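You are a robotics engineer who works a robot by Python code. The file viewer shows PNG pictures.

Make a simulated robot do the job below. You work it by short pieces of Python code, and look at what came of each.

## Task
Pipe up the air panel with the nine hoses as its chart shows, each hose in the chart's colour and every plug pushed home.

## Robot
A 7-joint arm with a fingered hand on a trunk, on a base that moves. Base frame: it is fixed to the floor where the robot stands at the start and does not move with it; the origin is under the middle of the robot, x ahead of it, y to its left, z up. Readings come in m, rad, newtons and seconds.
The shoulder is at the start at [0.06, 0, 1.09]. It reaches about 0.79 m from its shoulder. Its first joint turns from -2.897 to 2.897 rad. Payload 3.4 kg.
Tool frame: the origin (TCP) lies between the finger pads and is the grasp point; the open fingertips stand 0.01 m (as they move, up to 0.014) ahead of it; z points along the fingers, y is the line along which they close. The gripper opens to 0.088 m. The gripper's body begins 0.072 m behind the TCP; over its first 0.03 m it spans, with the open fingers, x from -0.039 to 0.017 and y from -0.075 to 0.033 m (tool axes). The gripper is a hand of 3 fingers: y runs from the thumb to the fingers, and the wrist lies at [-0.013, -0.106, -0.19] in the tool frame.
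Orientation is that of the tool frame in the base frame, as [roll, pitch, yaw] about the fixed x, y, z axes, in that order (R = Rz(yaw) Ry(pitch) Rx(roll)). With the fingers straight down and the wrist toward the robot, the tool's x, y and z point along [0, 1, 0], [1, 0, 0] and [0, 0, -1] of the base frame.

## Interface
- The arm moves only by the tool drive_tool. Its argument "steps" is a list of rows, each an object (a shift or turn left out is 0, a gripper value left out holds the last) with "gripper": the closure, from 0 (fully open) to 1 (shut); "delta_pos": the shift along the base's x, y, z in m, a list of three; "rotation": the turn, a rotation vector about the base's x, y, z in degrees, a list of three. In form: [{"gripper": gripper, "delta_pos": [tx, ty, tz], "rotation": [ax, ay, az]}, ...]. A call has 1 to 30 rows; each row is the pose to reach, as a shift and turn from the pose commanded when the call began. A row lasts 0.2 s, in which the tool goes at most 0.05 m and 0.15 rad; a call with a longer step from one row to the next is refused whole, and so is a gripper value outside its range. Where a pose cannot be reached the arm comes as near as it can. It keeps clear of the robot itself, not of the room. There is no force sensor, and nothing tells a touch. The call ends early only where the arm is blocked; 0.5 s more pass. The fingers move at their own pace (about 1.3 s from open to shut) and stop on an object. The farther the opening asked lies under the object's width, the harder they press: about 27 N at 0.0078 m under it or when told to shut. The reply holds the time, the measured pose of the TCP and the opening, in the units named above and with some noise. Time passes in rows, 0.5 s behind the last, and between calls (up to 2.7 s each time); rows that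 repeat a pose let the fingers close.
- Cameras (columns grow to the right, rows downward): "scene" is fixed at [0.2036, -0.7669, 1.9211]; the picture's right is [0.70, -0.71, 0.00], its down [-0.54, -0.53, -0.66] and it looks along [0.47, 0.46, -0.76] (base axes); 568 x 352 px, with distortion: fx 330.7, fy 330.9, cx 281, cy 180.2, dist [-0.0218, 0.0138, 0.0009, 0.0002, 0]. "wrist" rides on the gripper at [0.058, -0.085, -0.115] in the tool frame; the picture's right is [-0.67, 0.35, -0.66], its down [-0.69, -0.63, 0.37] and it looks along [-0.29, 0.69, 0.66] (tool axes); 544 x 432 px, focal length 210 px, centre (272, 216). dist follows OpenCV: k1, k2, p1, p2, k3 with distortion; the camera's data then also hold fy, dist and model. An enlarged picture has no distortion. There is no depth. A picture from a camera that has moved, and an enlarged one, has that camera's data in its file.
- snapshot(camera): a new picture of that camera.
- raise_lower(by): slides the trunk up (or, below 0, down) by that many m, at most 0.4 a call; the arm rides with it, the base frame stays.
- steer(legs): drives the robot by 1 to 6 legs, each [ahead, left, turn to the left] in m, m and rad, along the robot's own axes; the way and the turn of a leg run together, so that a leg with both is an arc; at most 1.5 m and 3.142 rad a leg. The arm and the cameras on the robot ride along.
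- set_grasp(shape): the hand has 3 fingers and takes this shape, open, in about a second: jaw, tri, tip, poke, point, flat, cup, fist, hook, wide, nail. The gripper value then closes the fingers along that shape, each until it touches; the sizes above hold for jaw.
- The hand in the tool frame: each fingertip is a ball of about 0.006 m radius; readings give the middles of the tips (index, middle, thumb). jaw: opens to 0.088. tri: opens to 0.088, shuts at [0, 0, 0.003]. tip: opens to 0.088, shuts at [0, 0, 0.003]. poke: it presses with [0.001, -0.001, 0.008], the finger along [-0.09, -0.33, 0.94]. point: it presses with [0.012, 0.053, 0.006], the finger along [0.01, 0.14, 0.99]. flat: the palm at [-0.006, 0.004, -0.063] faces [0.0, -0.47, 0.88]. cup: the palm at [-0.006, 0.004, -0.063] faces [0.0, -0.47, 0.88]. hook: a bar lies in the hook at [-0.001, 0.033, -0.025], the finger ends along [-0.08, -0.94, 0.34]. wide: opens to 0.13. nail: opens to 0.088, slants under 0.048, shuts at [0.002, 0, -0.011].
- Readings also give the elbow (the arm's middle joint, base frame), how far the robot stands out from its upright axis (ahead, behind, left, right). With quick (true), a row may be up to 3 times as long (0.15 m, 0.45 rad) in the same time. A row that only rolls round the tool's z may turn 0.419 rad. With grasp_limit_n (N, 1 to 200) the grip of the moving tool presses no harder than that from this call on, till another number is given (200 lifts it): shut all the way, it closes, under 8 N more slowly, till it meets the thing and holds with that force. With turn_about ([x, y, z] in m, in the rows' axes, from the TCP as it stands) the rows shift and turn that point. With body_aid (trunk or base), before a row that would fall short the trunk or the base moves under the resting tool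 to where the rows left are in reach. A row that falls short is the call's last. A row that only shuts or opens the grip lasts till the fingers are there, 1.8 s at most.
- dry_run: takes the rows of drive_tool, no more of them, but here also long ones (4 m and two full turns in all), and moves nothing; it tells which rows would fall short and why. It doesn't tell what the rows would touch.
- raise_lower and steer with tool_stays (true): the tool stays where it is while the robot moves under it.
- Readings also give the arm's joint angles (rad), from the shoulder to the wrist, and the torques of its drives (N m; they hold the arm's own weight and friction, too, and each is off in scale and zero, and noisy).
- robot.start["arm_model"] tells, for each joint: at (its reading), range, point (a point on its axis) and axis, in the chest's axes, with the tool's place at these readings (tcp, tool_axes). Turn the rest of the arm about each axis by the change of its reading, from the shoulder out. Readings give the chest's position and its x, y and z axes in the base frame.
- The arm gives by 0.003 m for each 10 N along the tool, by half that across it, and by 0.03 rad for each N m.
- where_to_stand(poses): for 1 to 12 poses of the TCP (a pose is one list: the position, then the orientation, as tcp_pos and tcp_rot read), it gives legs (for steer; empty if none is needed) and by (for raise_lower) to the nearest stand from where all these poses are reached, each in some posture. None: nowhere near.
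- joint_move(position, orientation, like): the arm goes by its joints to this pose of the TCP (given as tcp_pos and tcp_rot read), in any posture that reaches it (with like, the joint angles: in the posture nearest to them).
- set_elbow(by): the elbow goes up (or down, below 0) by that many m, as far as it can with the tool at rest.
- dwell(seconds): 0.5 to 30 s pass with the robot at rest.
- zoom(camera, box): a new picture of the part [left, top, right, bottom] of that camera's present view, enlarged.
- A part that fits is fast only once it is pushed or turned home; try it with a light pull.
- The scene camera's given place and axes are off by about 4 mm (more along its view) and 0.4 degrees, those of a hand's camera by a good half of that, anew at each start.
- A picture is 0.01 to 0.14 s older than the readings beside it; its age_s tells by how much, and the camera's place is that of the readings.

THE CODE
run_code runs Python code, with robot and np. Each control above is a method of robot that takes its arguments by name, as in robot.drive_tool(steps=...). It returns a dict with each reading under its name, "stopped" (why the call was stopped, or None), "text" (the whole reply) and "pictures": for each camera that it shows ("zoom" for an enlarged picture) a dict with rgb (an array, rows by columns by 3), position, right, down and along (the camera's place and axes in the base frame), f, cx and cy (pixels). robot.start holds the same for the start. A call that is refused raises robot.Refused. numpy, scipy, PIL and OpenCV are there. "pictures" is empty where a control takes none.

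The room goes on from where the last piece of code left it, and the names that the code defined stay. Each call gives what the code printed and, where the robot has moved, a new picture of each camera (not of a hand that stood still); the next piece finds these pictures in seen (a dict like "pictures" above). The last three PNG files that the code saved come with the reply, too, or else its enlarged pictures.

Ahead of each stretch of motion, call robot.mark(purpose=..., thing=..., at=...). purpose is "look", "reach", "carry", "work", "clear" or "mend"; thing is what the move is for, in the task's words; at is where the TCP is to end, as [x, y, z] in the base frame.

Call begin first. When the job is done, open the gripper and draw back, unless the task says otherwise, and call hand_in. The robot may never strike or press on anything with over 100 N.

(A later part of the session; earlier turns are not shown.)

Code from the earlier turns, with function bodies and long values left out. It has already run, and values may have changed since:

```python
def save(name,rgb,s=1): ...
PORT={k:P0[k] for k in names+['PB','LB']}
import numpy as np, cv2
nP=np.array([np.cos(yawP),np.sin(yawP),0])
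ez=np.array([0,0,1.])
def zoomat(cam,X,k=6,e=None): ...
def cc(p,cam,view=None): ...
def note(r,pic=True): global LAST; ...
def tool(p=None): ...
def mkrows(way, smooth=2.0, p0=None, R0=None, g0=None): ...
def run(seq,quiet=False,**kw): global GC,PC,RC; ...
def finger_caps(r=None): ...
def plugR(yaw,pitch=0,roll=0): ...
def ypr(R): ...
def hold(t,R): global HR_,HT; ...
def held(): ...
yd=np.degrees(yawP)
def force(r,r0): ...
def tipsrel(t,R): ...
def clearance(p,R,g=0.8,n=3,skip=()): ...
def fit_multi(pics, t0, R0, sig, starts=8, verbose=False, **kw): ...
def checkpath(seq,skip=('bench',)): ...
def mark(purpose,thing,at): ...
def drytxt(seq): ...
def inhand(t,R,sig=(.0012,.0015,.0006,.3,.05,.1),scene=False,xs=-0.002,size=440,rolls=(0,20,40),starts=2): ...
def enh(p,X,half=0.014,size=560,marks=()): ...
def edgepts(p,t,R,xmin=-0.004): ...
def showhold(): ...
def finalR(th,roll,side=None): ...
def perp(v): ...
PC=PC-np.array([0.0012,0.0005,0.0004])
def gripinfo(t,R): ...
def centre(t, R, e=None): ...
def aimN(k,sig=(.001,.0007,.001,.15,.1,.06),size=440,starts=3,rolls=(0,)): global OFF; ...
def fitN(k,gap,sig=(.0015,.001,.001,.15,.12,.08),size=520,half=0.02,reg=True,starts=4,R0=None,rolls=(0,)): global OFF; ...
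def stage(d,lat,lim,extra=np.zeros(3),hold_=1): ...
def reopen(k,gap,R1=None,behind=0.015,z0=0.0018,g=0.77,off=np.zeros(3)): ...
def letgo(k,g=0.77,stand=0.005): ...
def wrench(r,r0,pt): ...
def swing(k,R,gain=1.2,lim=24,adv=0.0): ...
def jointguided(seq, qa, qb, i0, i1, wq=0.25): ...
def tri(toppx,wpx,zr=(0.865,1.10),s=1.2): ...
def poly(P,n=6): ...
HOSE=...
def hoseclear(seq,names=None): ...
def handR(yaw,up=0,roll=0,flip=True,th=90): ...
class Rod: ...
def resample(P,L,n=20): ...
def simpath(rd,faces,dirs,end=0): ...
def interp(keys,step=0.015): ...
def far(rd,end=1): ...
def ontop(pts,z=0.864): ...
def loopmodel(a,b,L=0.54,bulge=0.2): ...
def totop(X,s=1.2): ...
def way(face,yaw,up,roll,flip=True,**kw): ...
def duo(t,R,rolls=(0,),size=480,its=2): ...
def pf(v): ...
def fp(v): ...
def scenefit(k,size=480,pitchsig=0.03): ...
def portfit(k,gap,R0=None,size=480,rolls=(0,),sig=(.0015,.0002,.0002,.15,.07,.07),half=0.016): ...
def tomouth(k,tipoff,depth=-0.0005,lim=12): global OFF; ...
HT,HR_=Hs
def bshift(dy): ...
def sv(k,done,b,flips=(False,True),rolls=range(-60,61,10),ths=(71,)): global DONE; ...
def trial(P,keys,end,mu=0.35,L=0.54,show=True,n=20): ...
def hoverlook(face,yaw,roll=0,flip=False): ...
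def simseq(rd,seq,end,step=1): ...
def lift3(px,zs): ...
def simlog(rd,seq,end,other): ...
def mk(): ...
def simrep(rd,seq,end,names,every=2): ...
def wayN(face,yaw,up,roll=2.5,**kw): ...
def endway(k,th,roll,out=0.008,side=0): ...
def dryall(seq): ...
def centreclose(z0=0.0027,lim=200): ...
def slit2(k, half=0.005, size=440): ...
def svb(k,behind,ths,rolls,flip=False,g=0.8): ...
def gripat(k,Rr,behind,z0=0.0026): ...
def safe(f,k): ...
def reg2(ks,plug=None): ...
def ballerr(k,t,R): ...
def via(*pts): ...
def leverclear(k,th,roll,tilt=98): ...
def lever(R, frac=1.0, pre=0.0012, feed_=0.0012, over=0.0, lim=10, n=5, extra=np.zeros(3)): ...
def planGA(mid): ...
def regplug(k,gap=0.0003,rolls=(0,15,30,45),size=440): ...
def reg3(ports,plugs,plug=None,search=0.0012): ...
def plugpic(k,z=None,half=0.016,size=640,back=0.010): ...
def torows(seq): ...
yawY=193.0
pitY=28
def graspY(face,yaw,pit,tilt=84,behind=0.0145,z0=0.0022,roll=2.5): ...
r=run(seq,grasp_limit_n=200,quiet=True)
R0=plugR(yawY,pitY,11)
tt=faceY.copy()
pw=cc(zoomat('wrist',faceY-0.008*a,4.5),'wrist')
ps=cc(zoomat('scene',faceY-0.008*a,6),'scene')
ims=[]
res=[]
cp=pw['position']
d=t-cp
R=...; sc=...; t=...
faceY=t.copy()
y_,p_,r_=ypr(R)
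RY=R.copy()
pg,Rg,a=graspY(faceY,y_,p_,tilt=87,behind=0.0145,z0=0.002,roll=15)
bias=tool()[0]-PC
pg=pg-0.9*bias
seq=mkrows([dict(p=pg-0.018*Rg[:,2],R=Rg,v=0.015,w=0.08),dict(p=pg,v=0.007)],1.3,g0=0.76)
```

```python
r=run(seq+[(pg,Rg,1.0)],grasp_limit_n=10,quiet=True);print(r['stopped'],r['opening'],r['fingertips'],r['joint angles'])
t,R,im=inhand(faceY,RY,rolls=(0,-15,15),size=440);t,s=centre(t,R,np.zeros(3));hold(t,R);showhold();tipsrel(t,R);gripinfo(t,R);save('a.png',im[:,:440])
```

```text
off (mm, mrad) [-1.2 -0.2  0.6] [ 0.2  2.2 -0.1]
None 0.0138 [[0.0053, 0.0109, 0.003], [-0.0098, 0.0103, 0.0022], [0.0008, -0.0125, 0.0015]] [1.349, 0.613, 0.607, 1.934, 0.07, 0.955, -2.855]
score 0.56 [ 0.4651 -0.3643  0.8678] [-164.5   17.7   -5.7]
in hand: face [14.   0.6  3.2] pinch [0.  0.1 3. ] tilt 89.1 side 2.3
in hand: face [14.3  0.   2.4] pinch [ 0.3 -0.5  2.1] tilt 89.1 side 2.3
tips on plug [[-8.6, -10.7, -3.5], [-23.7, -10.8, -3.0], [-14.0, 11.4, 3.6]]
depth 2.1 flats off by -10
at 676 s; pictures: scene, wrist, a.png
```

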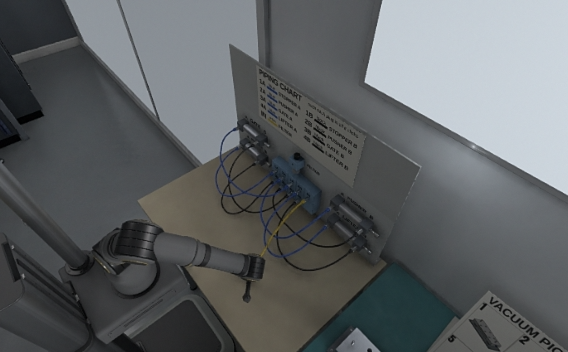

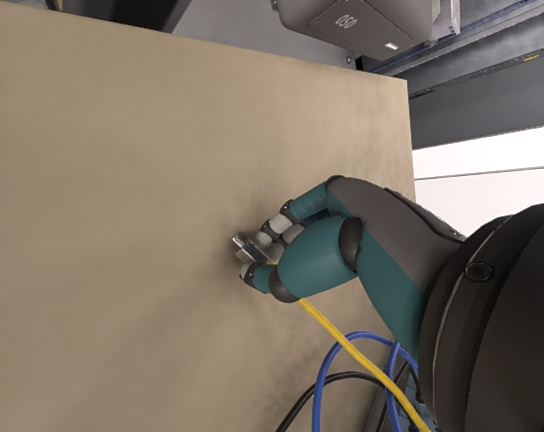

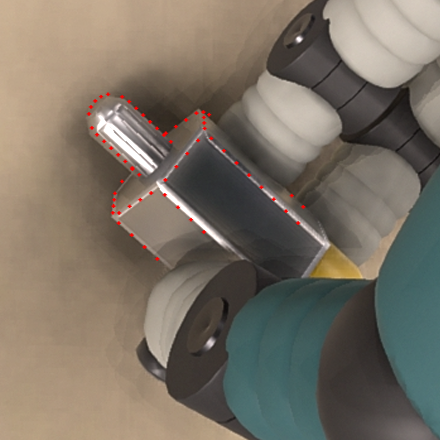

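```python
t,R=held()
W=[wayN((0.467,-0.362,0.885),196,-16,14,v=0.007,w=0.05),wayN((0.473,-0.345,0.935),186,-12,12,v=0.02,w=0.08),wayN((0.497,-0.29,1.0),160,-2,10,v=0.028,w=0.11),wayN((0.555,-0.222,1.05),120,8,8,v=0.028,w=0.12),wayN((0.635,-0.192,1.085),72,14,6,v=0.028,w=0.125),wayN((0.71,-0.208,1.098),27,19,5,v=0.026,w=0.125)]
ew=endway('F',66,5,out=0.006)
seq=mkrows(W+ew);print(len(seq),hoseclear(seq,['K1','K3','B3','B1','B2','B4','K2']));checkpath(seq);print(dryall(seq))
P0=np.vstack([[PORT['IN']],HOSE['Y'][:-6],[t-0.03*R[:,0],t]])
Ps,L0=resample(P0,0.364,16);print(L0)
rd=Rod(Ps,0.364,0.14,0.6,0.35);rd.clamp(0,PORT['IN'],nP)
f0=t;d0=R[:,0]
for i,(p,Rr,g) in enumerate(seq):
    f=p+Rr@HT;d=(Rr@HR_)[:,0];simpath(rd,[(f0+f)/2,f],[(d0+d)/np.linalg.norm(d0+d),d],1);f0,d0=f,d
    X=rd.X;T=np.diff(X,axis=0);l=np.linalg.norm(T,axis=1);T/=l[:,None];ang=np.arccos(np.clip((T[1:]*T[:-1]).sum(1),-1,1))/((l[1:]+l[:-1])/2)
    if i%3==0 or i==len(seq)-1: print(i,f.round(3),'chord %.3f len %.3f'%(np.linalg.norm(f-PORT['IN']),l.sum()),'curv IN %.0f max %.0f end %.0f'%(ang[0],ang.max(),ang[-1]),X[8].round(3))
```

```text
at home [('finger-filter', 4.9), ('thumb-filter', 10.5), ('finger-knob', 14.9)] reach 0.529
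39 (0.077, 6, 'finger', 'B1')
39 rows; least clearance (38, ('finger-filter', 19.3)) every row is in reach
every row is in reach
0.36156550420261174
0 [ 0.466 -0.364  0.87 ] chord 0.353 len 0.362 curv IN 2 max 5 end 1 [ 0.618 -0.321  0.93 ]
3 [ 0.468 -0.359  0.895] chord 0.343 len 0.360 curv IN 3 max 7 end 3 [ 0.617 -0.3    0.944]
6 [ 0.477 -0.335  0.947] chord 0.324 len 0.359 curv IN 7 max 14 end 7 [ 0.63  -0.284  0.928]
9 [ 0.494 -0.298  0.991] chord 0.307 len 0.360 curv IN 7 max 16 end 7 [ 0.627 -0.376  0.944]
12 [ 0.518 -0.264  1.019] chord 0.291 len 0.361 curv IN 7 max 17 end 7 [ 0.623 -0.375  0.966]
15 [ 0.547 -0.231  1.043] chord 0.278 len 0.361 curv IN 6 max 16 end 6 [ 0.618 -0.361  0.98 ]
18 [ 0.58  -0.212  1.061] chord 0.261 len 0.362 curv IN 6 max 16 end 4 [ 0.616 -0.35   0.99 ]
21 [ 0.614 -0.199  1.076] chord 0.245 len 0.362 curv IN 5 max 15 end 3 [ 0.615 -0.337  0.997]
24 [ 0.649 -0.194  1.087] chord 0.228 len 0.363 curv IN 4 max 15 end 3 [ 0.616 -0.321  1.002]
27 [ 0.683 -0.201  1.093] chord 0.205 len 0.363 curv IN 3 max 16 end 2 [ 0.618 -0.307  1.002]
30 [ 0.717 -0.212  1.098] chord 0.184 len 0.363 curv IN 3 max 16 end 2 [ 0.624 -0.288  1.003]
33 [ 0.751 -0.231  1.096] chord 0.158 len 0.363 curv IN 3 max 18 end 1 [ 0.636 -0.268  1.001]
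36 [ 0.782 -0.239  1.087] chord 0.140 len 0.363 curv IN 3 max 19 end 1 [ 0.65  -0.254  1.001]
38 [ 0.791 -0.24   1.084] chord 0.135 len 0.363 curv IN 3 max 20 end 1 [ 0.655 -0.251  1.001]
at 676 s; pictures: scene, wrist
```

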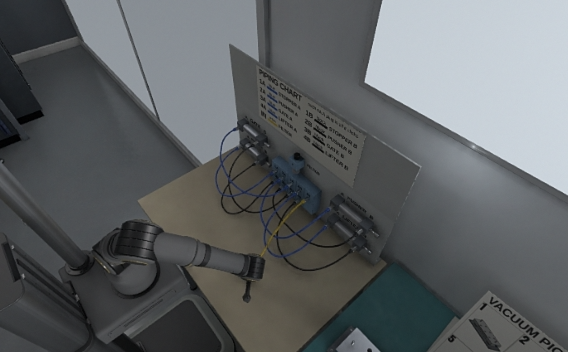

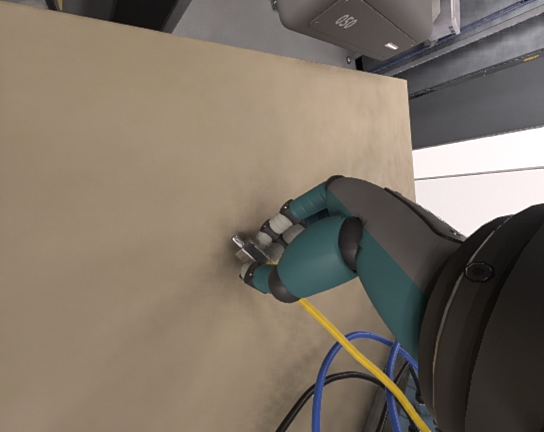

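```python
W=[wayN((0.4645,-0.361,0.885),196,-16,14,v=0.007,w=0.05),wayN((0.459,-0.338,0.935),183,-11,12,v=0.02,w=0.09),wayN((0.476,-0.272,1.003),152,-1,10,v=0.03,w=0.12),wayN((0.536,-0.207,1.053),115,8,8,v=0.03,w=0.13),wayN((0.625,-0.182,1.088),70,14,6,v=0.03,w=0.13),wayN((0.71,-0.206,1.099),27,19,5,v=0.028,w=0.13)]
seq=mkrows(W+ew);print(len(seq));ok=checkpath(seq);print(dryall(seq))
if ok:
    mark('carry','yellow hose plug to the FILTER port',seq[-1][0])
    n=max(5,len(seq)-29)
    r=run(seq[:n],grasp_limit_n=18,quiet=True);print(n,r['stopped'],r['opening'],r['fingertips'],r['joint angles'])
    t,R=held();t,R,im=inhand(t,R,rolls=(0,-12,12),size=440);t,s=centre(t,R,np.zeros(3));hold(t,R);showhold();tipsrel(t,R);gripinfo(t,R);save('a.png',im[:,:440])
```

```text
37
37 rows; least clearance (36, ('finger-filter', 19.3)) every row is in reach
every row is in reach
 off (mm, mrad) [ 0.1  0.  -2. ] [ 5.9 -1.   5.1]
8 None 0.0107 [[0.0037, 0.0101, 0.003], [-0.0104, 0.0096, 0.003], [0.0008, -0.0125, 0.0015]] [1.34, 0.265, 0.656, 2.035, 0.321, 1.101, -2.405]
score 0.59 [ 0.4653 -0.3137  0.9581] [169.6   8.2  -7.2]
in hand: face [13.9 -0.3  2.7] pinch [-0.  -0.8  2.6] tilt 89.5 side 2.0
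in hand: face [14.1 -0.5  2.4] pinch [ 0.1 -1.   2.2] tilt 89.5 side 2.0
tips on plug [[-10.0, -10.7, -2.6], [-24.1, -10.7, -2.7], [-13.7, 11.2, 2.7]]
depth 2.2 flats off by -13
at 679 s; pictures: scene, wrist, a.png
```

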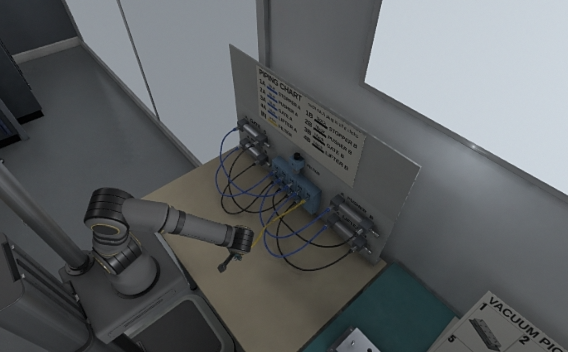

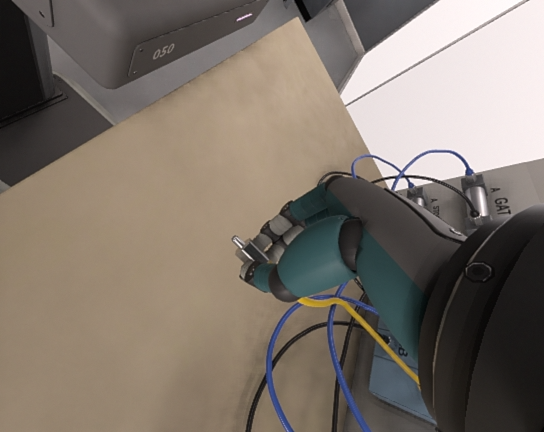

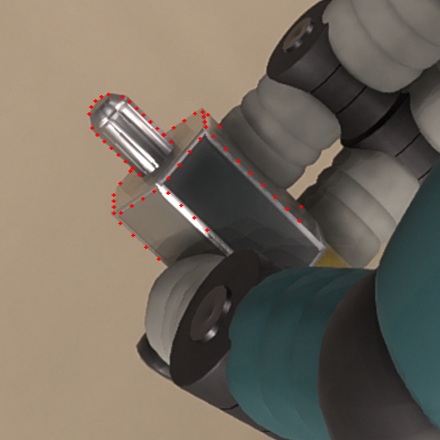

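```python
rest=seq[n:];print(len(rest),drytxt(rest))
if checkpath(rest):
    r=run(rest+[rest[-1]],quiet=True);print(r['stopped'],r['opening'],r['fingertips'],r['joint angles']);REF=LAST
    t,R,im=aimN('F');save('a.png',im);print(ballerr('F',t,R)*1e3, fp(np.array(LAST['tcp_pos'])-PC)*1e3)
```

```text
29 every row is in reach
29 rows; least clearance (28, ('finger-filter', 19.3)) every row is in reach
 off (mm, mrad) [ 0.6 -2.6  0.7] [-0.  -6.2  6. ]
None 0.0096 [[0.0043, 0.0086, 0.0026], [-0.009, 0.0081, 0.0017], [0.0008, -0.0115, 0.0026]] [0.41, 0.679, 0.749, 1.215, -1.133, 1.281, 2.178]
reg [('F', 0.7)] res 0.0 hand shift (in,left,up) [-0.4  1.8 -1.2]
score 0.51 roll -16 slide 0.1
in hand: face [14.4 -0.5  2.2] pinch [ 0.4 -1.3  3.2] tilt 93.9 side 3.3
tip to F: in -6.2 left -0.5 up 1.5 | axis left -5.4 up 27.7 deg
tips on plug [[-9.5, -9.6, -0.9], [-22.7, -10.1, 0.8], [-14.2, 10.0, 1.9]]
depth 3.2 flats off by -7
[-8.4288 -0.2868  0.3534] [ 0.8642 -2.0891  0.2344]
at 686 s; pictures: scene, wrist, a.png
```

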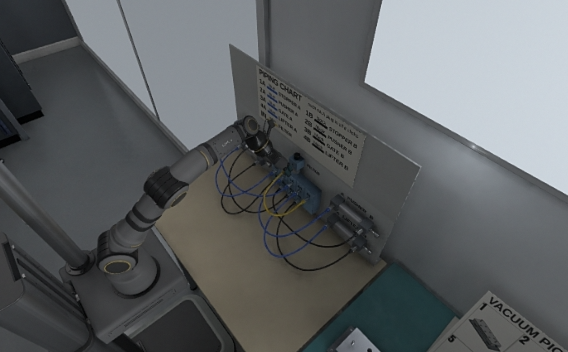

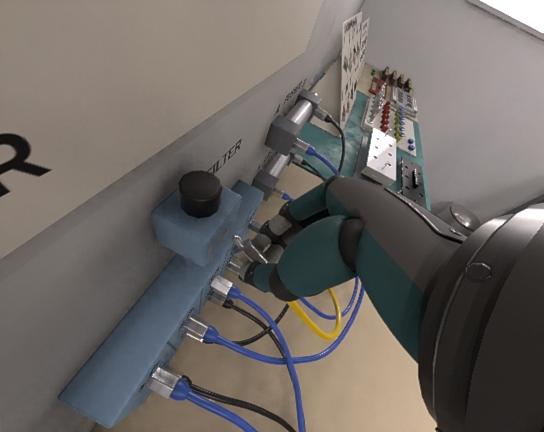

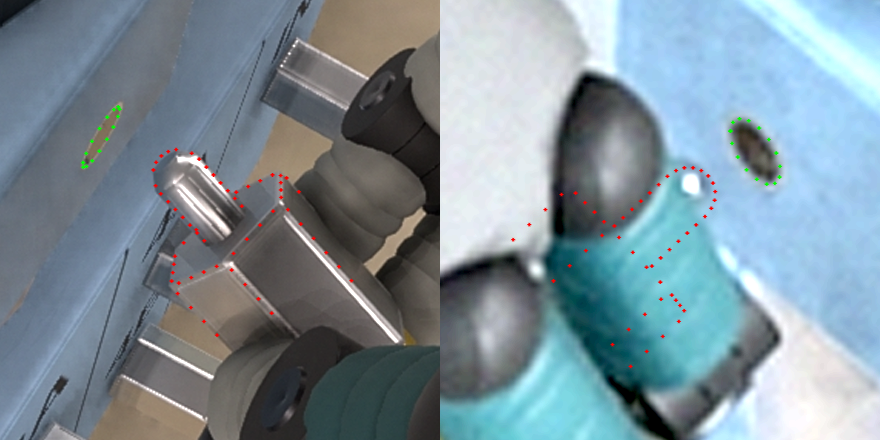

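```python
t0,R0_=held()
e,ims=reg3(['F'],['1A','2A','PA'],plug=(t0,R0_),search=0.003);save('a.png',np.vstack([np.hstack(ims[:2]),np.hstack(ims[2:])]));print(ballerr('F',t0+e,R0_)*1e3)
```

```text
F rim 0.48 shift [-0.4  2.1 -1.2]
1A score 0.68 shift [-1.1  2.4  0.1] dir [ 0.07  0.07 -1.  ] [-4.9 -0.2 23.1]
2A score 0.71 shift [-1.1  2.5 -0.4] dir [ 0.07 -0.11 -0.99] [-5.4 -0.4 46.9]
PA score 0.72 shift [-1.3  1.  -1.8] dir [ 0.05 -0.85 -0.52] [-5.6 -1.  18. ]
hand shift [-0.7  2.3 -0.7]
[-8.7606  0.1601  0.8368]
at 686 s; pictures: a.png
```

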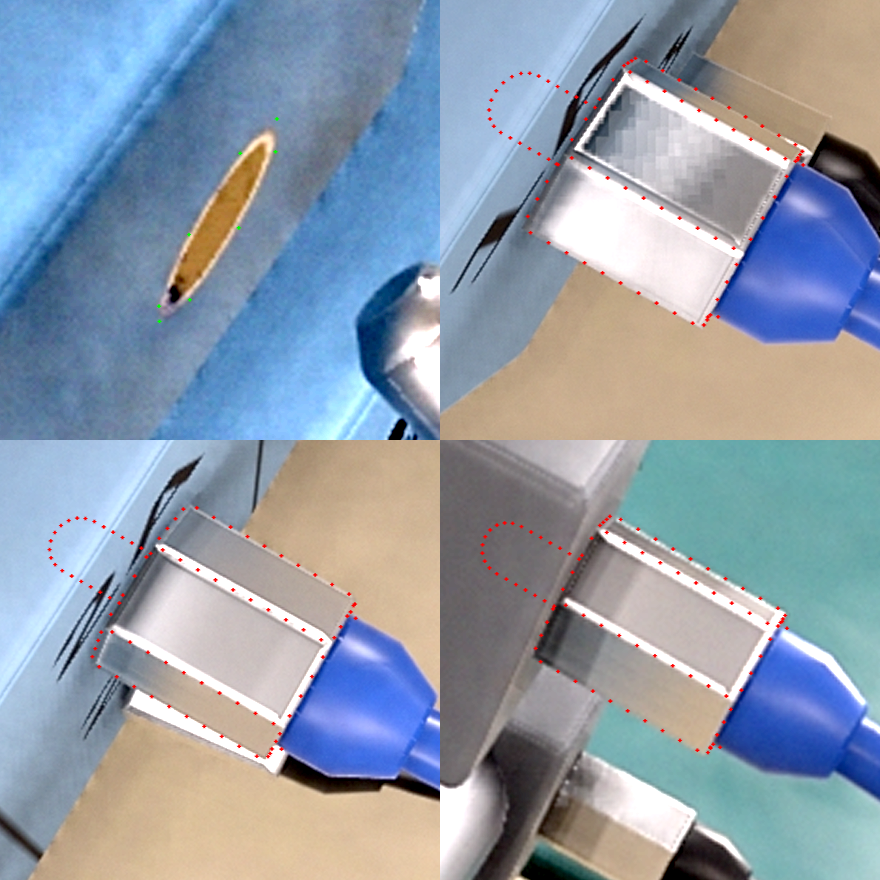

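```python
OFF=e;mark('work','yellow hose plug into the FILTER port',PC+0.02*nP)
p0=PC.copy();lat=pf(np.array([0,-0.0001,-0.0011]))
r=run([(p0+lat+d*nP,RC,1.0) for d in (0.003,0.0055,0.0073,0.0088,0.0088)],quiet=True);print('force',force(r,REF),r['fingertips'],fp(np.array(r['tcp_pos'])-PC)*1e3)
tt,RR=held()
t,R,im=fitN('F',0.0075,R0=RR,sig=(.0015,.0015,.0015,.1,.08,.06),reg=False);save('a.png',np.hstack([im,cv2.resize(slit2('F',half=0.008),(520,520))]));print(ballerr('F',t,R)*1e3)
```

```text
off (mm, mrad) [ 0.3 -1.8 -0.5] [ 3.5 -4.5  4.1]
force [0.7 0.1 2.1] [[0.0038, 0.0099, 0.0015], [-0.0092, 0.009, 0.0024], [0.0001, -0.0116, 0.0017]] [ 1.5069 -2.0586 -0.1656]
score 0.54 gap 6.6 roll -18 tip to F: in 2.4 left -1.1 up -1.0 | axis left -3.3 up 26.5 deg
in hand: face [13.6 -0.6  3.1] pinch [-0.4 -0.9  3.7] tilt 92.5 side 1.2
tips on plug [[-9.5, -10.8, 0.8], [-22.5, -10.2, 0.6], [-13.6, 10.4, 3.2]]
depth 3.7 flats off by -6
[ 0.1391 -0.9761 -2.072 ]
at 687 s; pictures: scene, wrist, a.png
```

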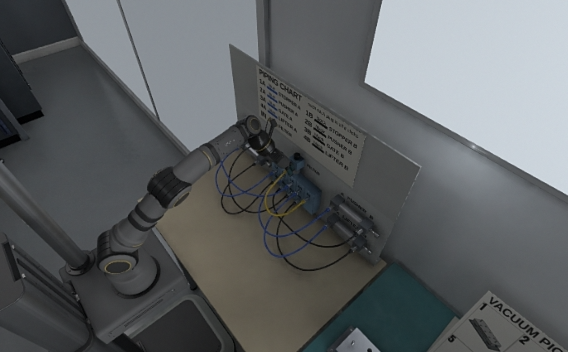

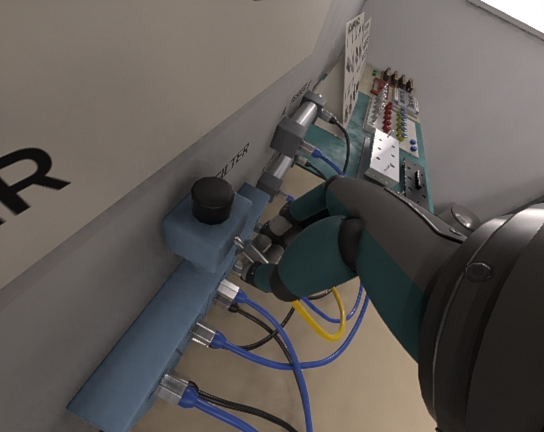

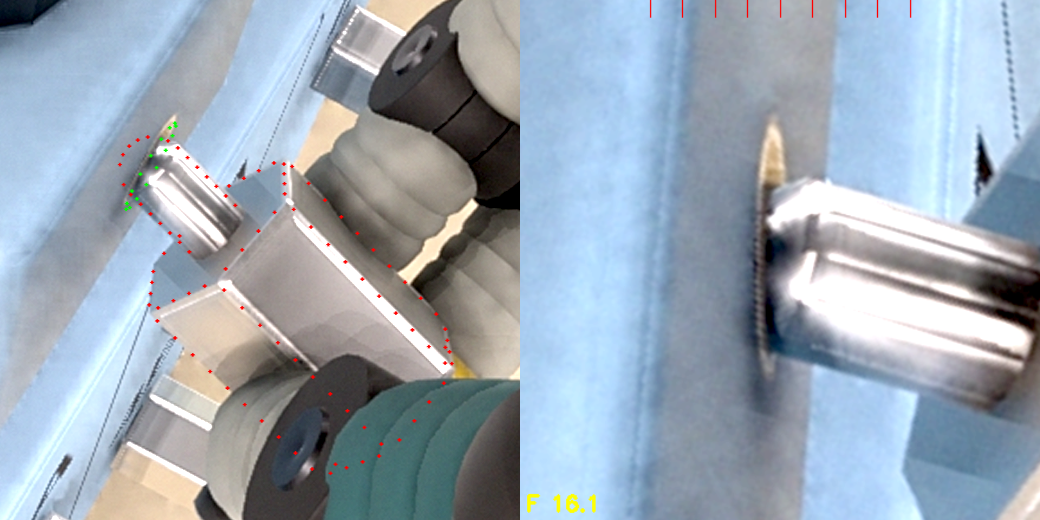

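```python
OFF=np.zeros(3)
r=lever(R,frac=0.72,pre=0.0015,feed_=0.0012,lim=10,n=6)
t,R,im=fitN('F',0.007,R0=plugR(yd,-11,-18),reg=False);save('a.png',np.hstack([im,cv2.resize(slit2('F',half=0.008),(520,520))]));print(clearance(PC,RC,0.87,4))
```

```text
hand moves [ 0.7 -0.8  6.5]
 off (mm, mrad) [ 0.2 -1.5 -2.2] [ 1.7 -1.4  1.5]
force [4.2 0.8 4.4] [[0.0042, 0.0099, 0.0033], [-0.0092, 0.009, 0.0024], [-0.001, -0.0117, 0.0031]]
score 0.58 gap 5.6 roll -18 tip to F: in 4.0 left -0.9 up -1.9 | axis left -1.9 up 14.9 deg
in hand: face [12.3 -0.8  6.9] pinch [-1.5 -1.   4.7] tilt 81.0 side 0.7
tips on plug [[-8.5, -11.0, 1.2], [-21.8, -10.1, 0.1], [-13.9, 10.5, 2.6]]
depth 4.9 flats off by -7
[('finger-filter', 9.8), ('thumb-filter', 15.4), ('finger-knob', 18.7), ('thumb-knob', 22.7)]
at 689 s; pictures: scene, wrist, a.png
```

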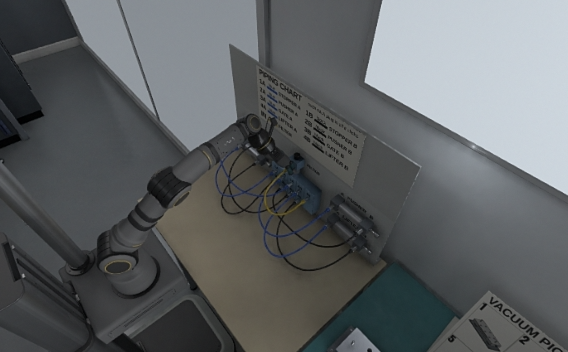

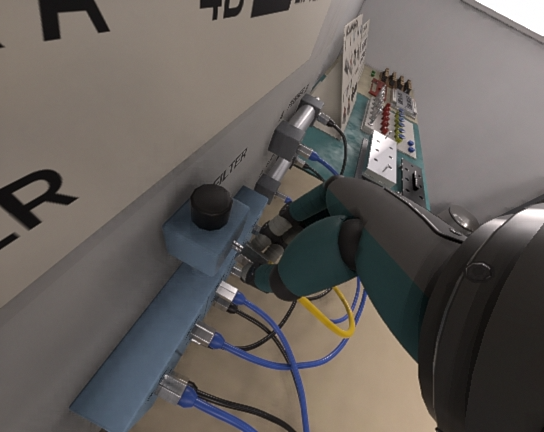

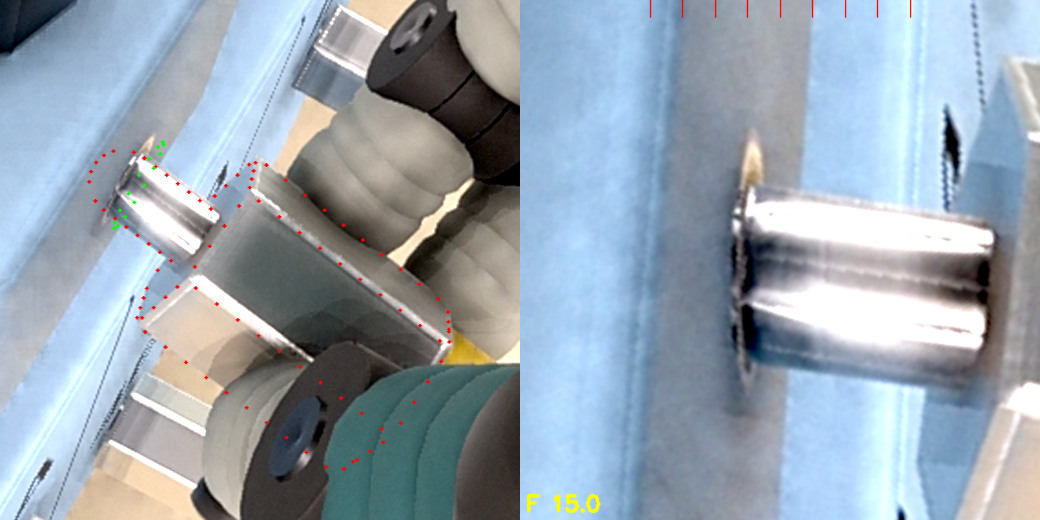

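```python
r=lever(R,frac=0.68,pre=0,feed_=0.0018,lim=8,n=4)
t,R,im=fitN('F',0.006,R0=plugR(yd,-4,-18),reg=False);save('a.png',np.hstack([im,cv2.resize(slit2('F',half=0.008),(520,520))]));print(clearance(PC,RC,0.87,4))
```

```text
hand moves [ 1.2 -0.4  3.4]
 off (mm, mrad) [-0.8 -2.7  1. ] [ 0.7 -0.8  2.7]
force [4.1 0.3 2.3] [[0.0051, 0.0097, 0.0029], [-0.0092, 0.009, 0.0024], [0.0006, -0.0125, 0.0018]]
score 0.62 gap 5.7 roll -9 tip to F: in 4.2 left -2.0 up -0.1 | axis left -1.5 up 4.4 deg
in hand: face [10.7 -1.1  9.4] pinch [-2.5 -1.4  4.7] tilt 70.4 side 1.3
tips on plug [[-7.2, -11.3, 3.2], [-20.8, -10.5, -1.0], [-12.3, 10.7, 4.7]]
depth 5.6 flats off by -16
[('finger-filter', 8.6), ('thumb-filter', 14.2), ('finger-knob', 17.8), ('thumb-knob', 21.5)]
at 690 s; pictures: scene, wrist, a.png
```

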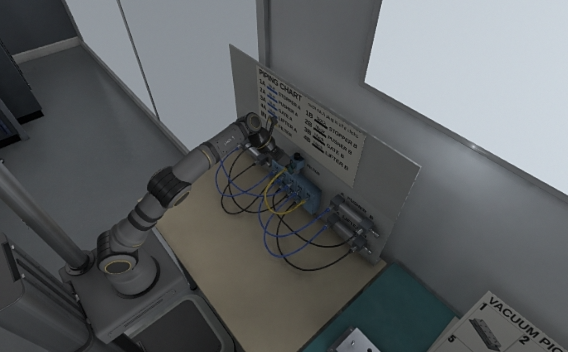

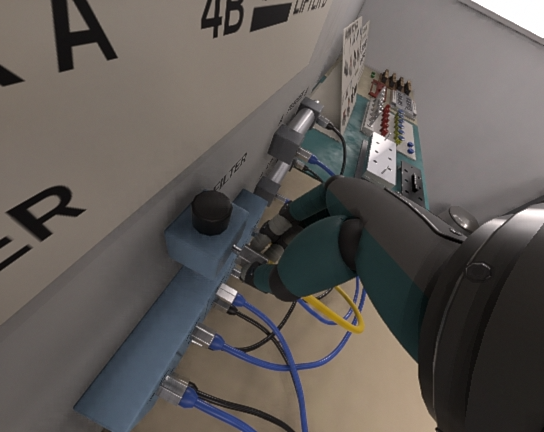

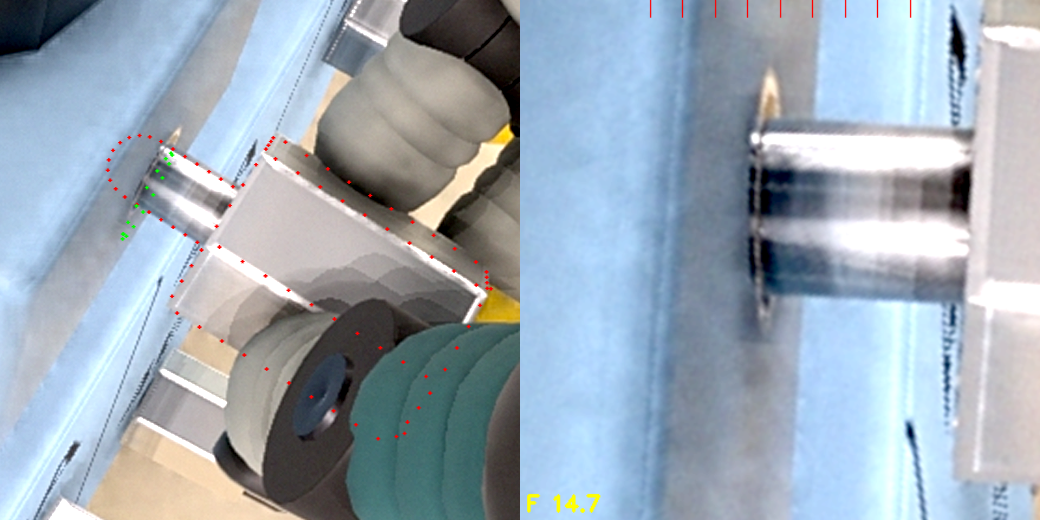

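```python
p0=PC.copy();y=perp(-RC[:,1])
r=run([(p0-0.0016*ez,RC,1.0)],quiet=True) if False else None
seq=[(p0-0.0015*ez+0.0006*nP,RC,1.0)]+[(p0-0.0016*ez+f*(0.0062*nP+0.0006*y),RC,1.0) for f in (0.4,0.7,1,1)]
r=run(seq,grasp_limit_n=22,quiet=True);print('force',force(r,REF),r['fingertips'])
t,R,im=fitN('F',0.004,R0=plugR(yd,-1,-14),reg=False,rolls=(0,-10));save('a.png',np.hstack([im,cv2.resize(slit2('F',half=0.008),(520,520))]));print(clearance(tool()[0],RC,0.87,4))
```

```text
off (mm, mrad) [-3.9 -1.7  2.3] [ 2.  -3.2  3.2]
force [ 9.8  1.4 -1.6] [[0.0069, 0.0075, 0.0025], [-0.0092, 0.009, 0.0024], [-0.0019, -0.011, 0.0026]]
score 0.61 gap 4.7 roll -6 tip to F: in 5.3 left -0.6 up -1.5 | axis left -1.7 up 3.2 deg
in hand: face [ 8.4 -1.1  9.5] pinch [-4.7 -1.5  4.5] tilt 69.2 side 1.6
tips on plug [[-3.7, -9.2, 5.2], [-18.7, -10.6, -0.6], [-12.3, 9.3, 3.6]]
depth 6.3 flats off by -18
[('finger-filter', 6.1), ('thumb-filter', 11.7), ('finger-knob', 16.2), ('thumb-knob', 18.8)]
at 691 s; pictures: scene, wrist, a.png
```

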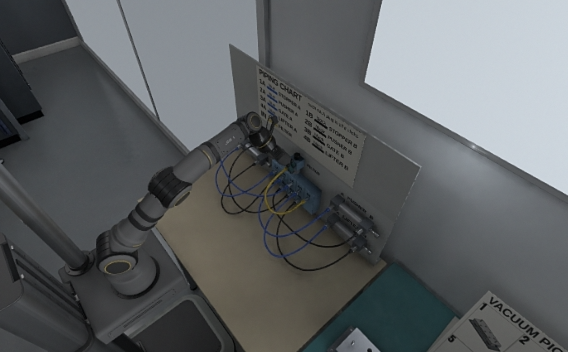

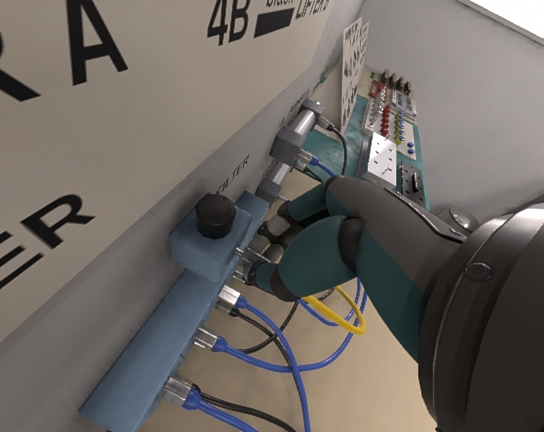

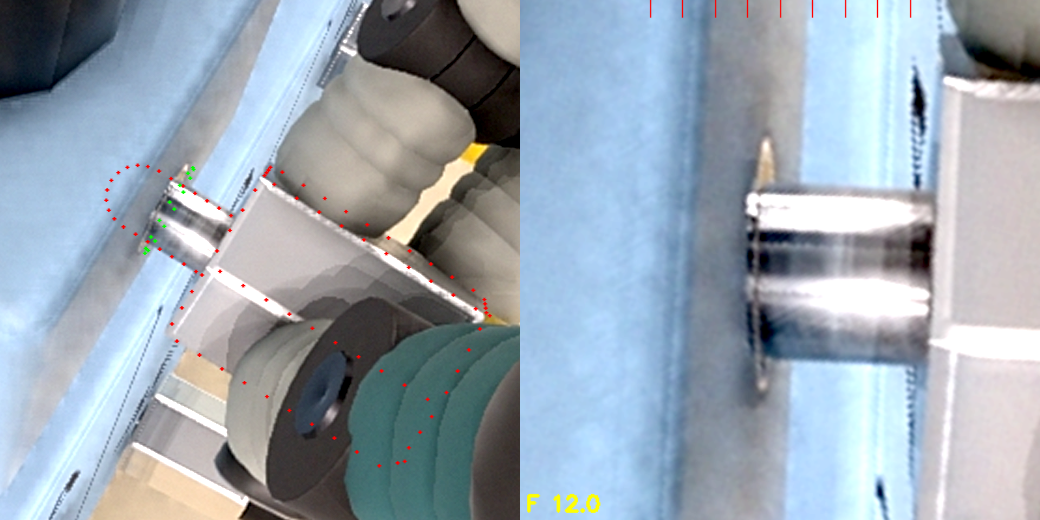

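```python
LOG=[];ims=[]
def pstep(d,lim=None,extra=np.zeros(3),k='F',gap=0.004):
    kw={} if lim is None else dict(grasp_limit_n=lim)
    r=run([(PC+d*nP+extra,RC,1.0)],quiet=True,**kw);F=force(r,REF);t,R,im=fitN(k,gap,R0=plugR(yd,0,ypr(held()[1])[2]),reg=False,sig=(.0022,.0015,.0015,.1,.05,.05));g=(PORT[k]-t)@nP
    s=slit2(k,half=0.007,size=400);cv2.putText(s,'%.1f N'%F[0],(300,392),0,0.6,(255,255,0),2);LOG.append((F,g,PC.copy()));print('force',F,r['fingertips']);return g,s
y=perp(-RC[:,1]);g=0.0047
for i in range(3):
    g,s=pstep(0.0016,extra=0.0001*y-0.0001*ez,gap=max(g-0.0012,0.001));ims.append(s)
    if g<0.002: break
save('a.png',np.hstack(ims))
```

```text
off (mm, mrad) [-3.6 -1.4  2.7] [-0.1 -5.   2.3]
score 0.58 gap 4.5 roll -5 tip to F: in 5.5 left -0.1 up -0.9 | axis left -2.5 up 3.5 deg
in hand: face [ 7.  -1.3  8.6] pinch [-6.1 -1.9  3.7] tilt 69.5 side 2.3
tips on plug [[-4.9, -8.3, 4.6], [-19.3, -11.2, -3.3], [-10.8, 9.0, 3.3]]
depth 6.0 flats off by -20
force [ 9.4  0.7 -3.7] [[0.004, 0.0063, 0.0018], [-0.0123, 0.0093, 0.0038], [-0.0019, -0.011, 0.0026]]
 off (mm, mrad) [-5.3 -1.1  3.9] [ 0.8 -4.3 -0.5]
score 0.57 gap 5.1 roll -11 tip to F: in 4.9 left 0.6 up 0.8 | axis left -1.5 up 3.0 deg
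in hand: face [ 6.8 -1.8  7.8] pinch [-6.3 -2.   2.7] tilt 68.8 side 1.2
tips on plug [[-3.9, -7.6, 4.1], [-12.7, -11.0, -2.4], [-10.2, 8.9, 2.5]]
depth 5.1 flats off by -14
force [13.4  1.7 -3.8] [[0.0047, 0.0054, 0.0019], [-0.0058, 0.0092, 0.0044], [-0.0019, -0.011, 0.0026]]
 off (mm, mrad) [-5.6 -0.9  4.3] [ 0.8 -3.2  2. ]
score 0.54 gap 4.2 roll -10 tip to F: in 5.7 left 0.5 up 0.2 | axis left -1.3 up 1.5 deg
in hand: face [ 6.2 -1.3  8.2] pinch [-6.7 -1.6  2.8] tilt 67.4 side 1.3
tips on plug [[-5.1, -8.9, 3.5], [-13.5, -11.8, -2.9], [-9.2, 9.8, 4.1]]
depth 5.6 flats off by -15
force [14.4  1.4 -4. ] [[0.003, 0.0072, 0.0022], [-0.0072, 0.0104, 0.0046], [-0.0008, -0.0116, 0.0018]]
at 694 s; pictures: scene, wrist, a.png
```

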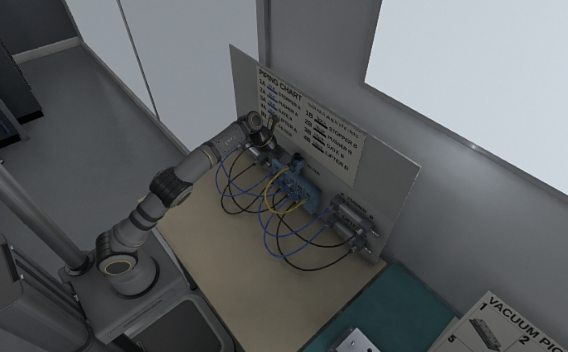

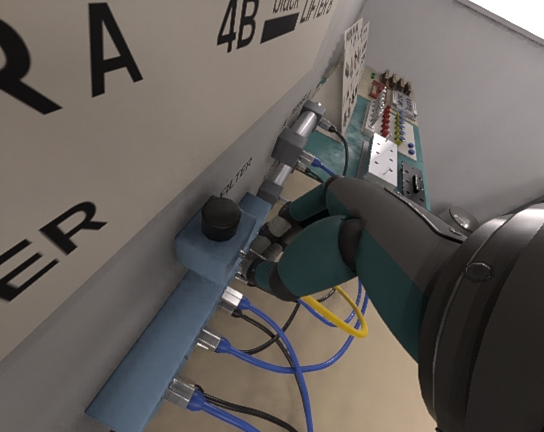

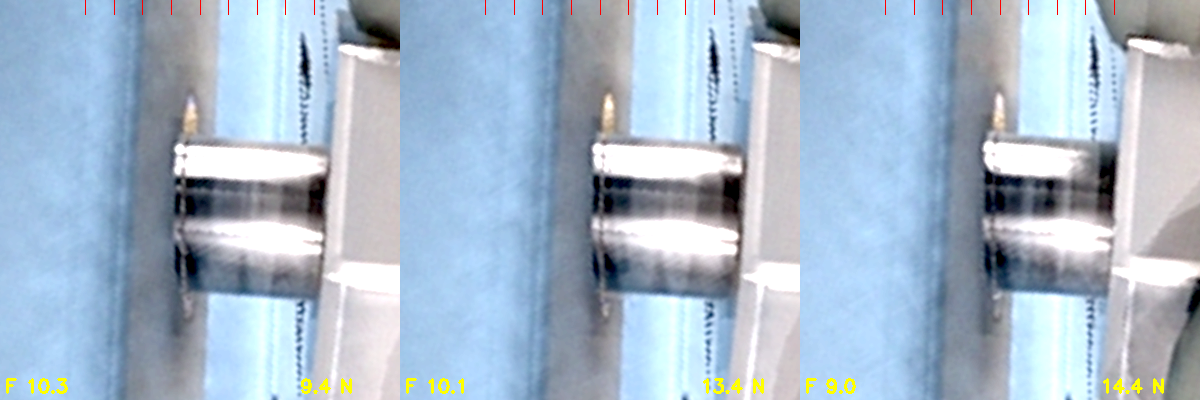

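```python
ims=[];g=0.0043
for i in range(2):
    g,s=pstep(0.0008 if i==0 else 0.0012,extra=0.0008*ez if i==0 else 0.0003*ez,gap=max(g-0.0016,0.001));ims.append(s)
    if g<0.002: break
save('a.png',np.hstack(ims));print(clearance(tool()[0],RC,0.87,4))
```

```text
off (mm, mrad) [-4.8 -2.   4.5] [-0.5 -3.9  3.5]
score 0.76 gap 2.2 roll -4 tip to F: in 7.8 left -1.2 up 0.6 | axis left -2.0 up 3.6 deg
in hand: face [ 6.2 -0.6  9.2] pinch [-6.9 -1.1  4.3] tilt 69.6 side 1.9
tips on plug [[-3.9, -8.2, 5.5], [-15.2, -10.2, -0.0], [-8.6, 8.4, 5.2]]
depth 6.9 flats off by -20
force [12.  1. -3.] [[0.0044, 0.007, 0.0019], [-0.0081, 0.0091, 0.0029], [0.0, -0.0097, 0.0021]]
 off (mm, mrad) [-5.4 -1.8  4.3] [-0.5 -4.6  3.3]
score 0.69 gap 2.0 roll -3 tip to F: in 8.0 left -0.3 up 0.9 | axis left -0.1 up -0.2 deg
in hand: face [ 6.2 -1.2  8.3] pinch [-6.6 -1.2  2.5] tilt 65.6 side 0.4
tips on plug [[-4.2, -8.6, 4.3], [-15.1, -10.2, -1.9], [-6.6, 8.9, 5.7]]
depth 5.5 flats off by -22
force [12.4  1.5 -3.3] [[0.0044, 0.007, 0.0019], [-0.0081, 0.0091, 0.0029], [0.0022, -0.0106, 0.0011]]
[('finger-filter', 0.9), ('thumb-filter', 6.5), ('finger-knob', 11.7), ('thumb-knob', 13.6)]
at 695 s; pictures: scene, wrist, a.png
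```

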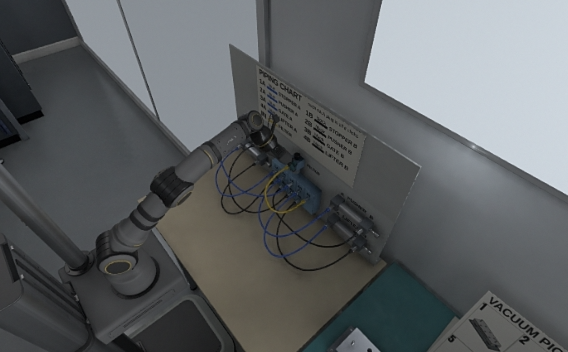

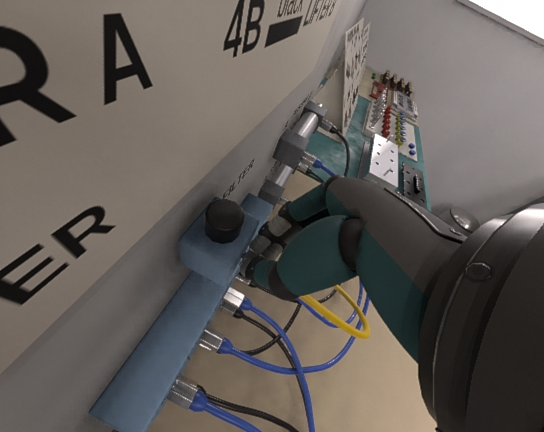

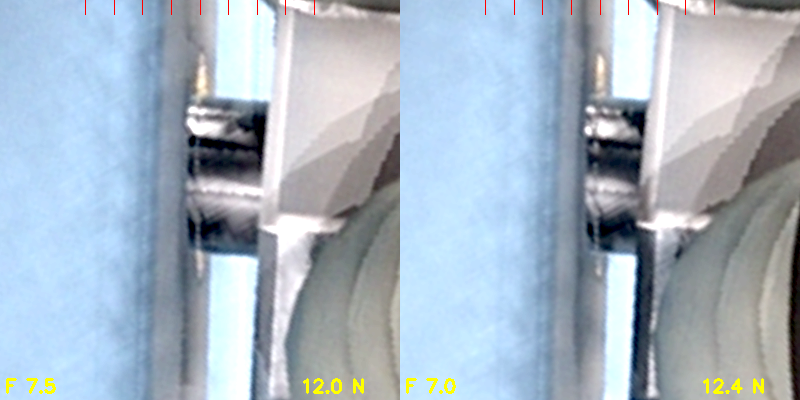

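```python
R1=finalR(69,17,0);OFF=np.zeros(3)
r=reopen('F',0.002,R1=R1,behind=0.0165,z0=0.0026,g=0.78);REF=LAST
t,R,im=fitN('F',0.002,R0=plugR(yd,0,-3),reg=False,rolls=(0,-15,15));save('a.png',np.hstack([im,cv2.resize(slit2('F',half=0.007),(520,520))]));print(clearance(tool()[0],RC,0.8,4))
```

```text
shift [-9.1  2.3 -2.8]
 off (mm, mrad) [ 0.3 -0.6 -1.5] [ 2.8 -4.8  2. ]
score 0.65 gap 1.6 roll -3 tip to F: in 8.4 left -0.2 up -0.5 | axis left -3.1 up 3.5 deg
in hand: face [15.2  0.8  8.8] pinch [1.9 0.2 4.7] tilt 73.0 side 2.1
tips on plug [[-11.8, -13.9, -0.9], [-23.1, -13.9, -5.5], [-15.3, 14.1, 7.3]]
depth 4.2 flats off by -10
[('finger-filter', 8.6), ('thumb-filter', 13.9), ('finger-knob', 19.0), ('thumb-knob', 21.3)]
at 696 s; pictures: scene, wrist, a.png
```

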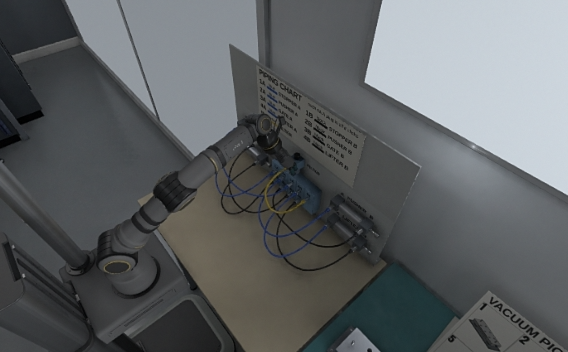

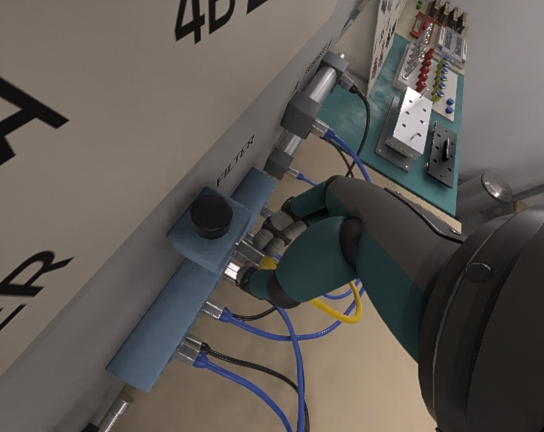

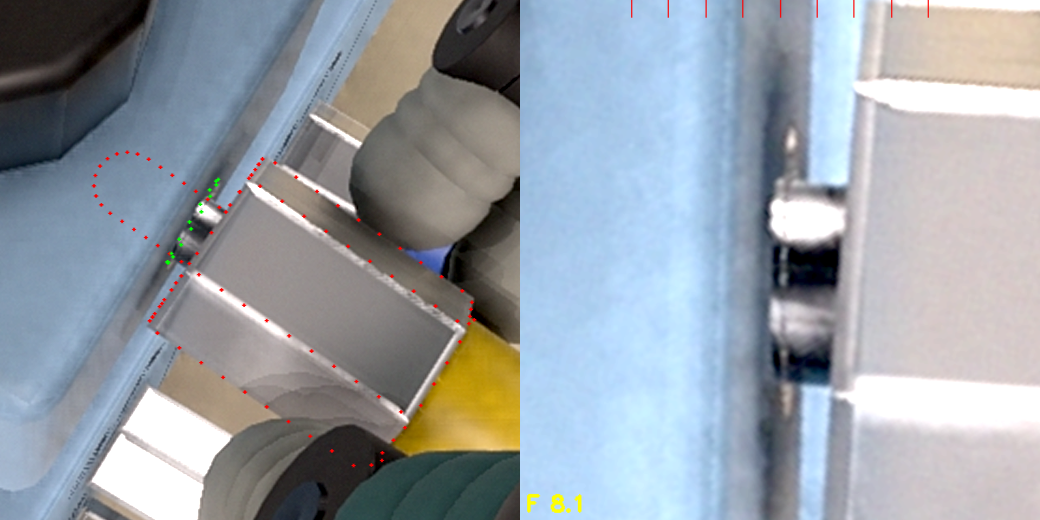

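```python
mark('work','yellow hose plug into the FILTER port',PC+0.009*nP)
hold(PORT['F']-0.0018*nP+(t-(PORT['F']-0.0016*nP)),plugR(yd,0,-3))
r=centreclose(z0=0.0025);y=perp(-RC[:,1])
r=stage(0.0044,0.0009,200);ims=[];s=slit2('F',half=0.005,size=400);cv2.putText(s,'%.1f N'%force(r,REF)[0],(300,392),0,0.6,(255,255,0),2);ims.append(s)
def pstep(d,extra=np.zeros(3),k='F'):
    r=run([(PC+d*nP+extra,RC,1.0)],quiet=True);F=force(r,REF)
    s=slit2(k,half=0.005,size=400);cv2.putText(s,'%.1f N'%F[0],(300,392),0,0.6,(255,255,0),2);print('force',F,r['fingertips']);return s
for i in range(2): ims.append(pstep(0.0008,0.0002*y))
save('a.png',np.hstack(ims))
```

```text
centre [-0.  -0.3 -0.5]
 off (mm, mrad) [ 0.3 -0.3 -1.3] [ 2.3 -5.   2.7]
[-0.4 -0.3 -0.5] [[0.0036, 0.0104, 0.003], [-0.0078, 0.0098, 0.0025], [0.0004, -0.0104, 0.0019]]
 off (mm, mrad) [-2.9 -2.6  1. ] [-0.2 -3.6 -0.6]
force [ 5.6  2.1 -2.8] [[0.0031, 0.0084, 0.0019], [-0.007, 0.0088, 0.0031], [-0.0015, -0.0089, 0.0011]]
 off (mm, mrad) [-3.5 -3.   1.3] [-0.4 -2.5 -0.7]
force [ 7.4  2.1 -2. ] [[0.0031, 0.0084, 0.0019], [-0.007, 0.0088, 0.0031], [-0.0015, -0.0089, 0.0011]]
 off (mm, mrad) [-4.1 -3.7  1.6] [-0.4 -1.9 -1.4]
force [ 9.6  2.5 -1.8] [[0.0031, 0.0084, 0.0019], [-0.007, 0.0088, 0.0031], [-0.0015, -0.0089, 0.0011]]
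at 700 s; pictures: scene, wrist, a.png
```

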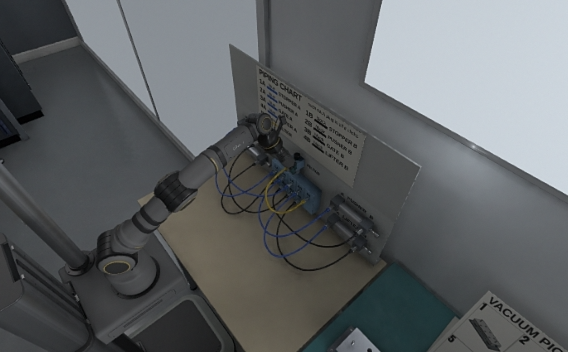

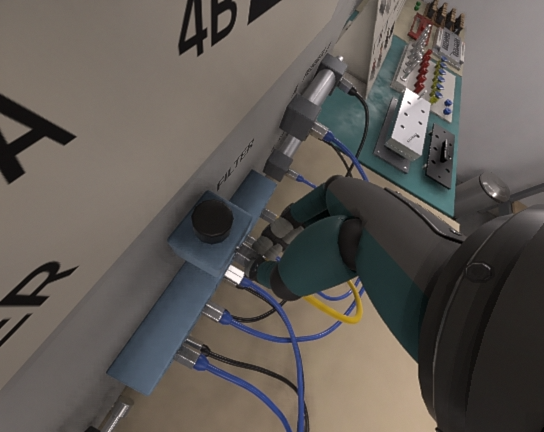

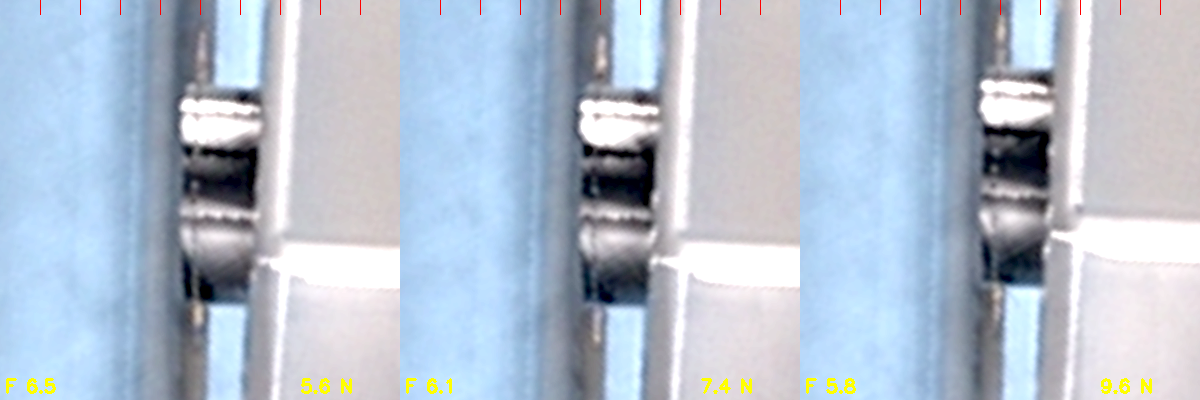

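```python
ims=[]
for i in range(3): ims.append(pstep(0.0008))
save('a.png',np.hstack(ims))
```

```text
off (mm, mrad) [-4.9 -3.8  1.6] [-0.7 -1.1 -1.8]
force [ 9.2  3.  -1.2] [[0.0031, 0.0084, 0.0019], [-0.007, 0.0088, 0.0031], [-0.0013, -0.0093, 0.0018]]
 off (mm, mrad) [-2.9 -3.2  1.2] [-0.3 -0.4 -1.8]
force [11.6  3.1 -1.8] [[0.0031, 0.0084, 0.0019], [-0.0087, 0.0082, 0.0036], [-0.0013, -0.0093, 0.0018]]
 off (mm, mrad) [-5.2 -2.   1.3] [-3.8  3.5 -3.6]
force [11.9  3.9 -2.3] [[0.0031, 0.0084, 0.0019], [-0.0087, 0.0082, 0.0036], [-0.0002, -0.0078, 0.0008]]
at 701 s; pictures: scene, wrist, a.png
```

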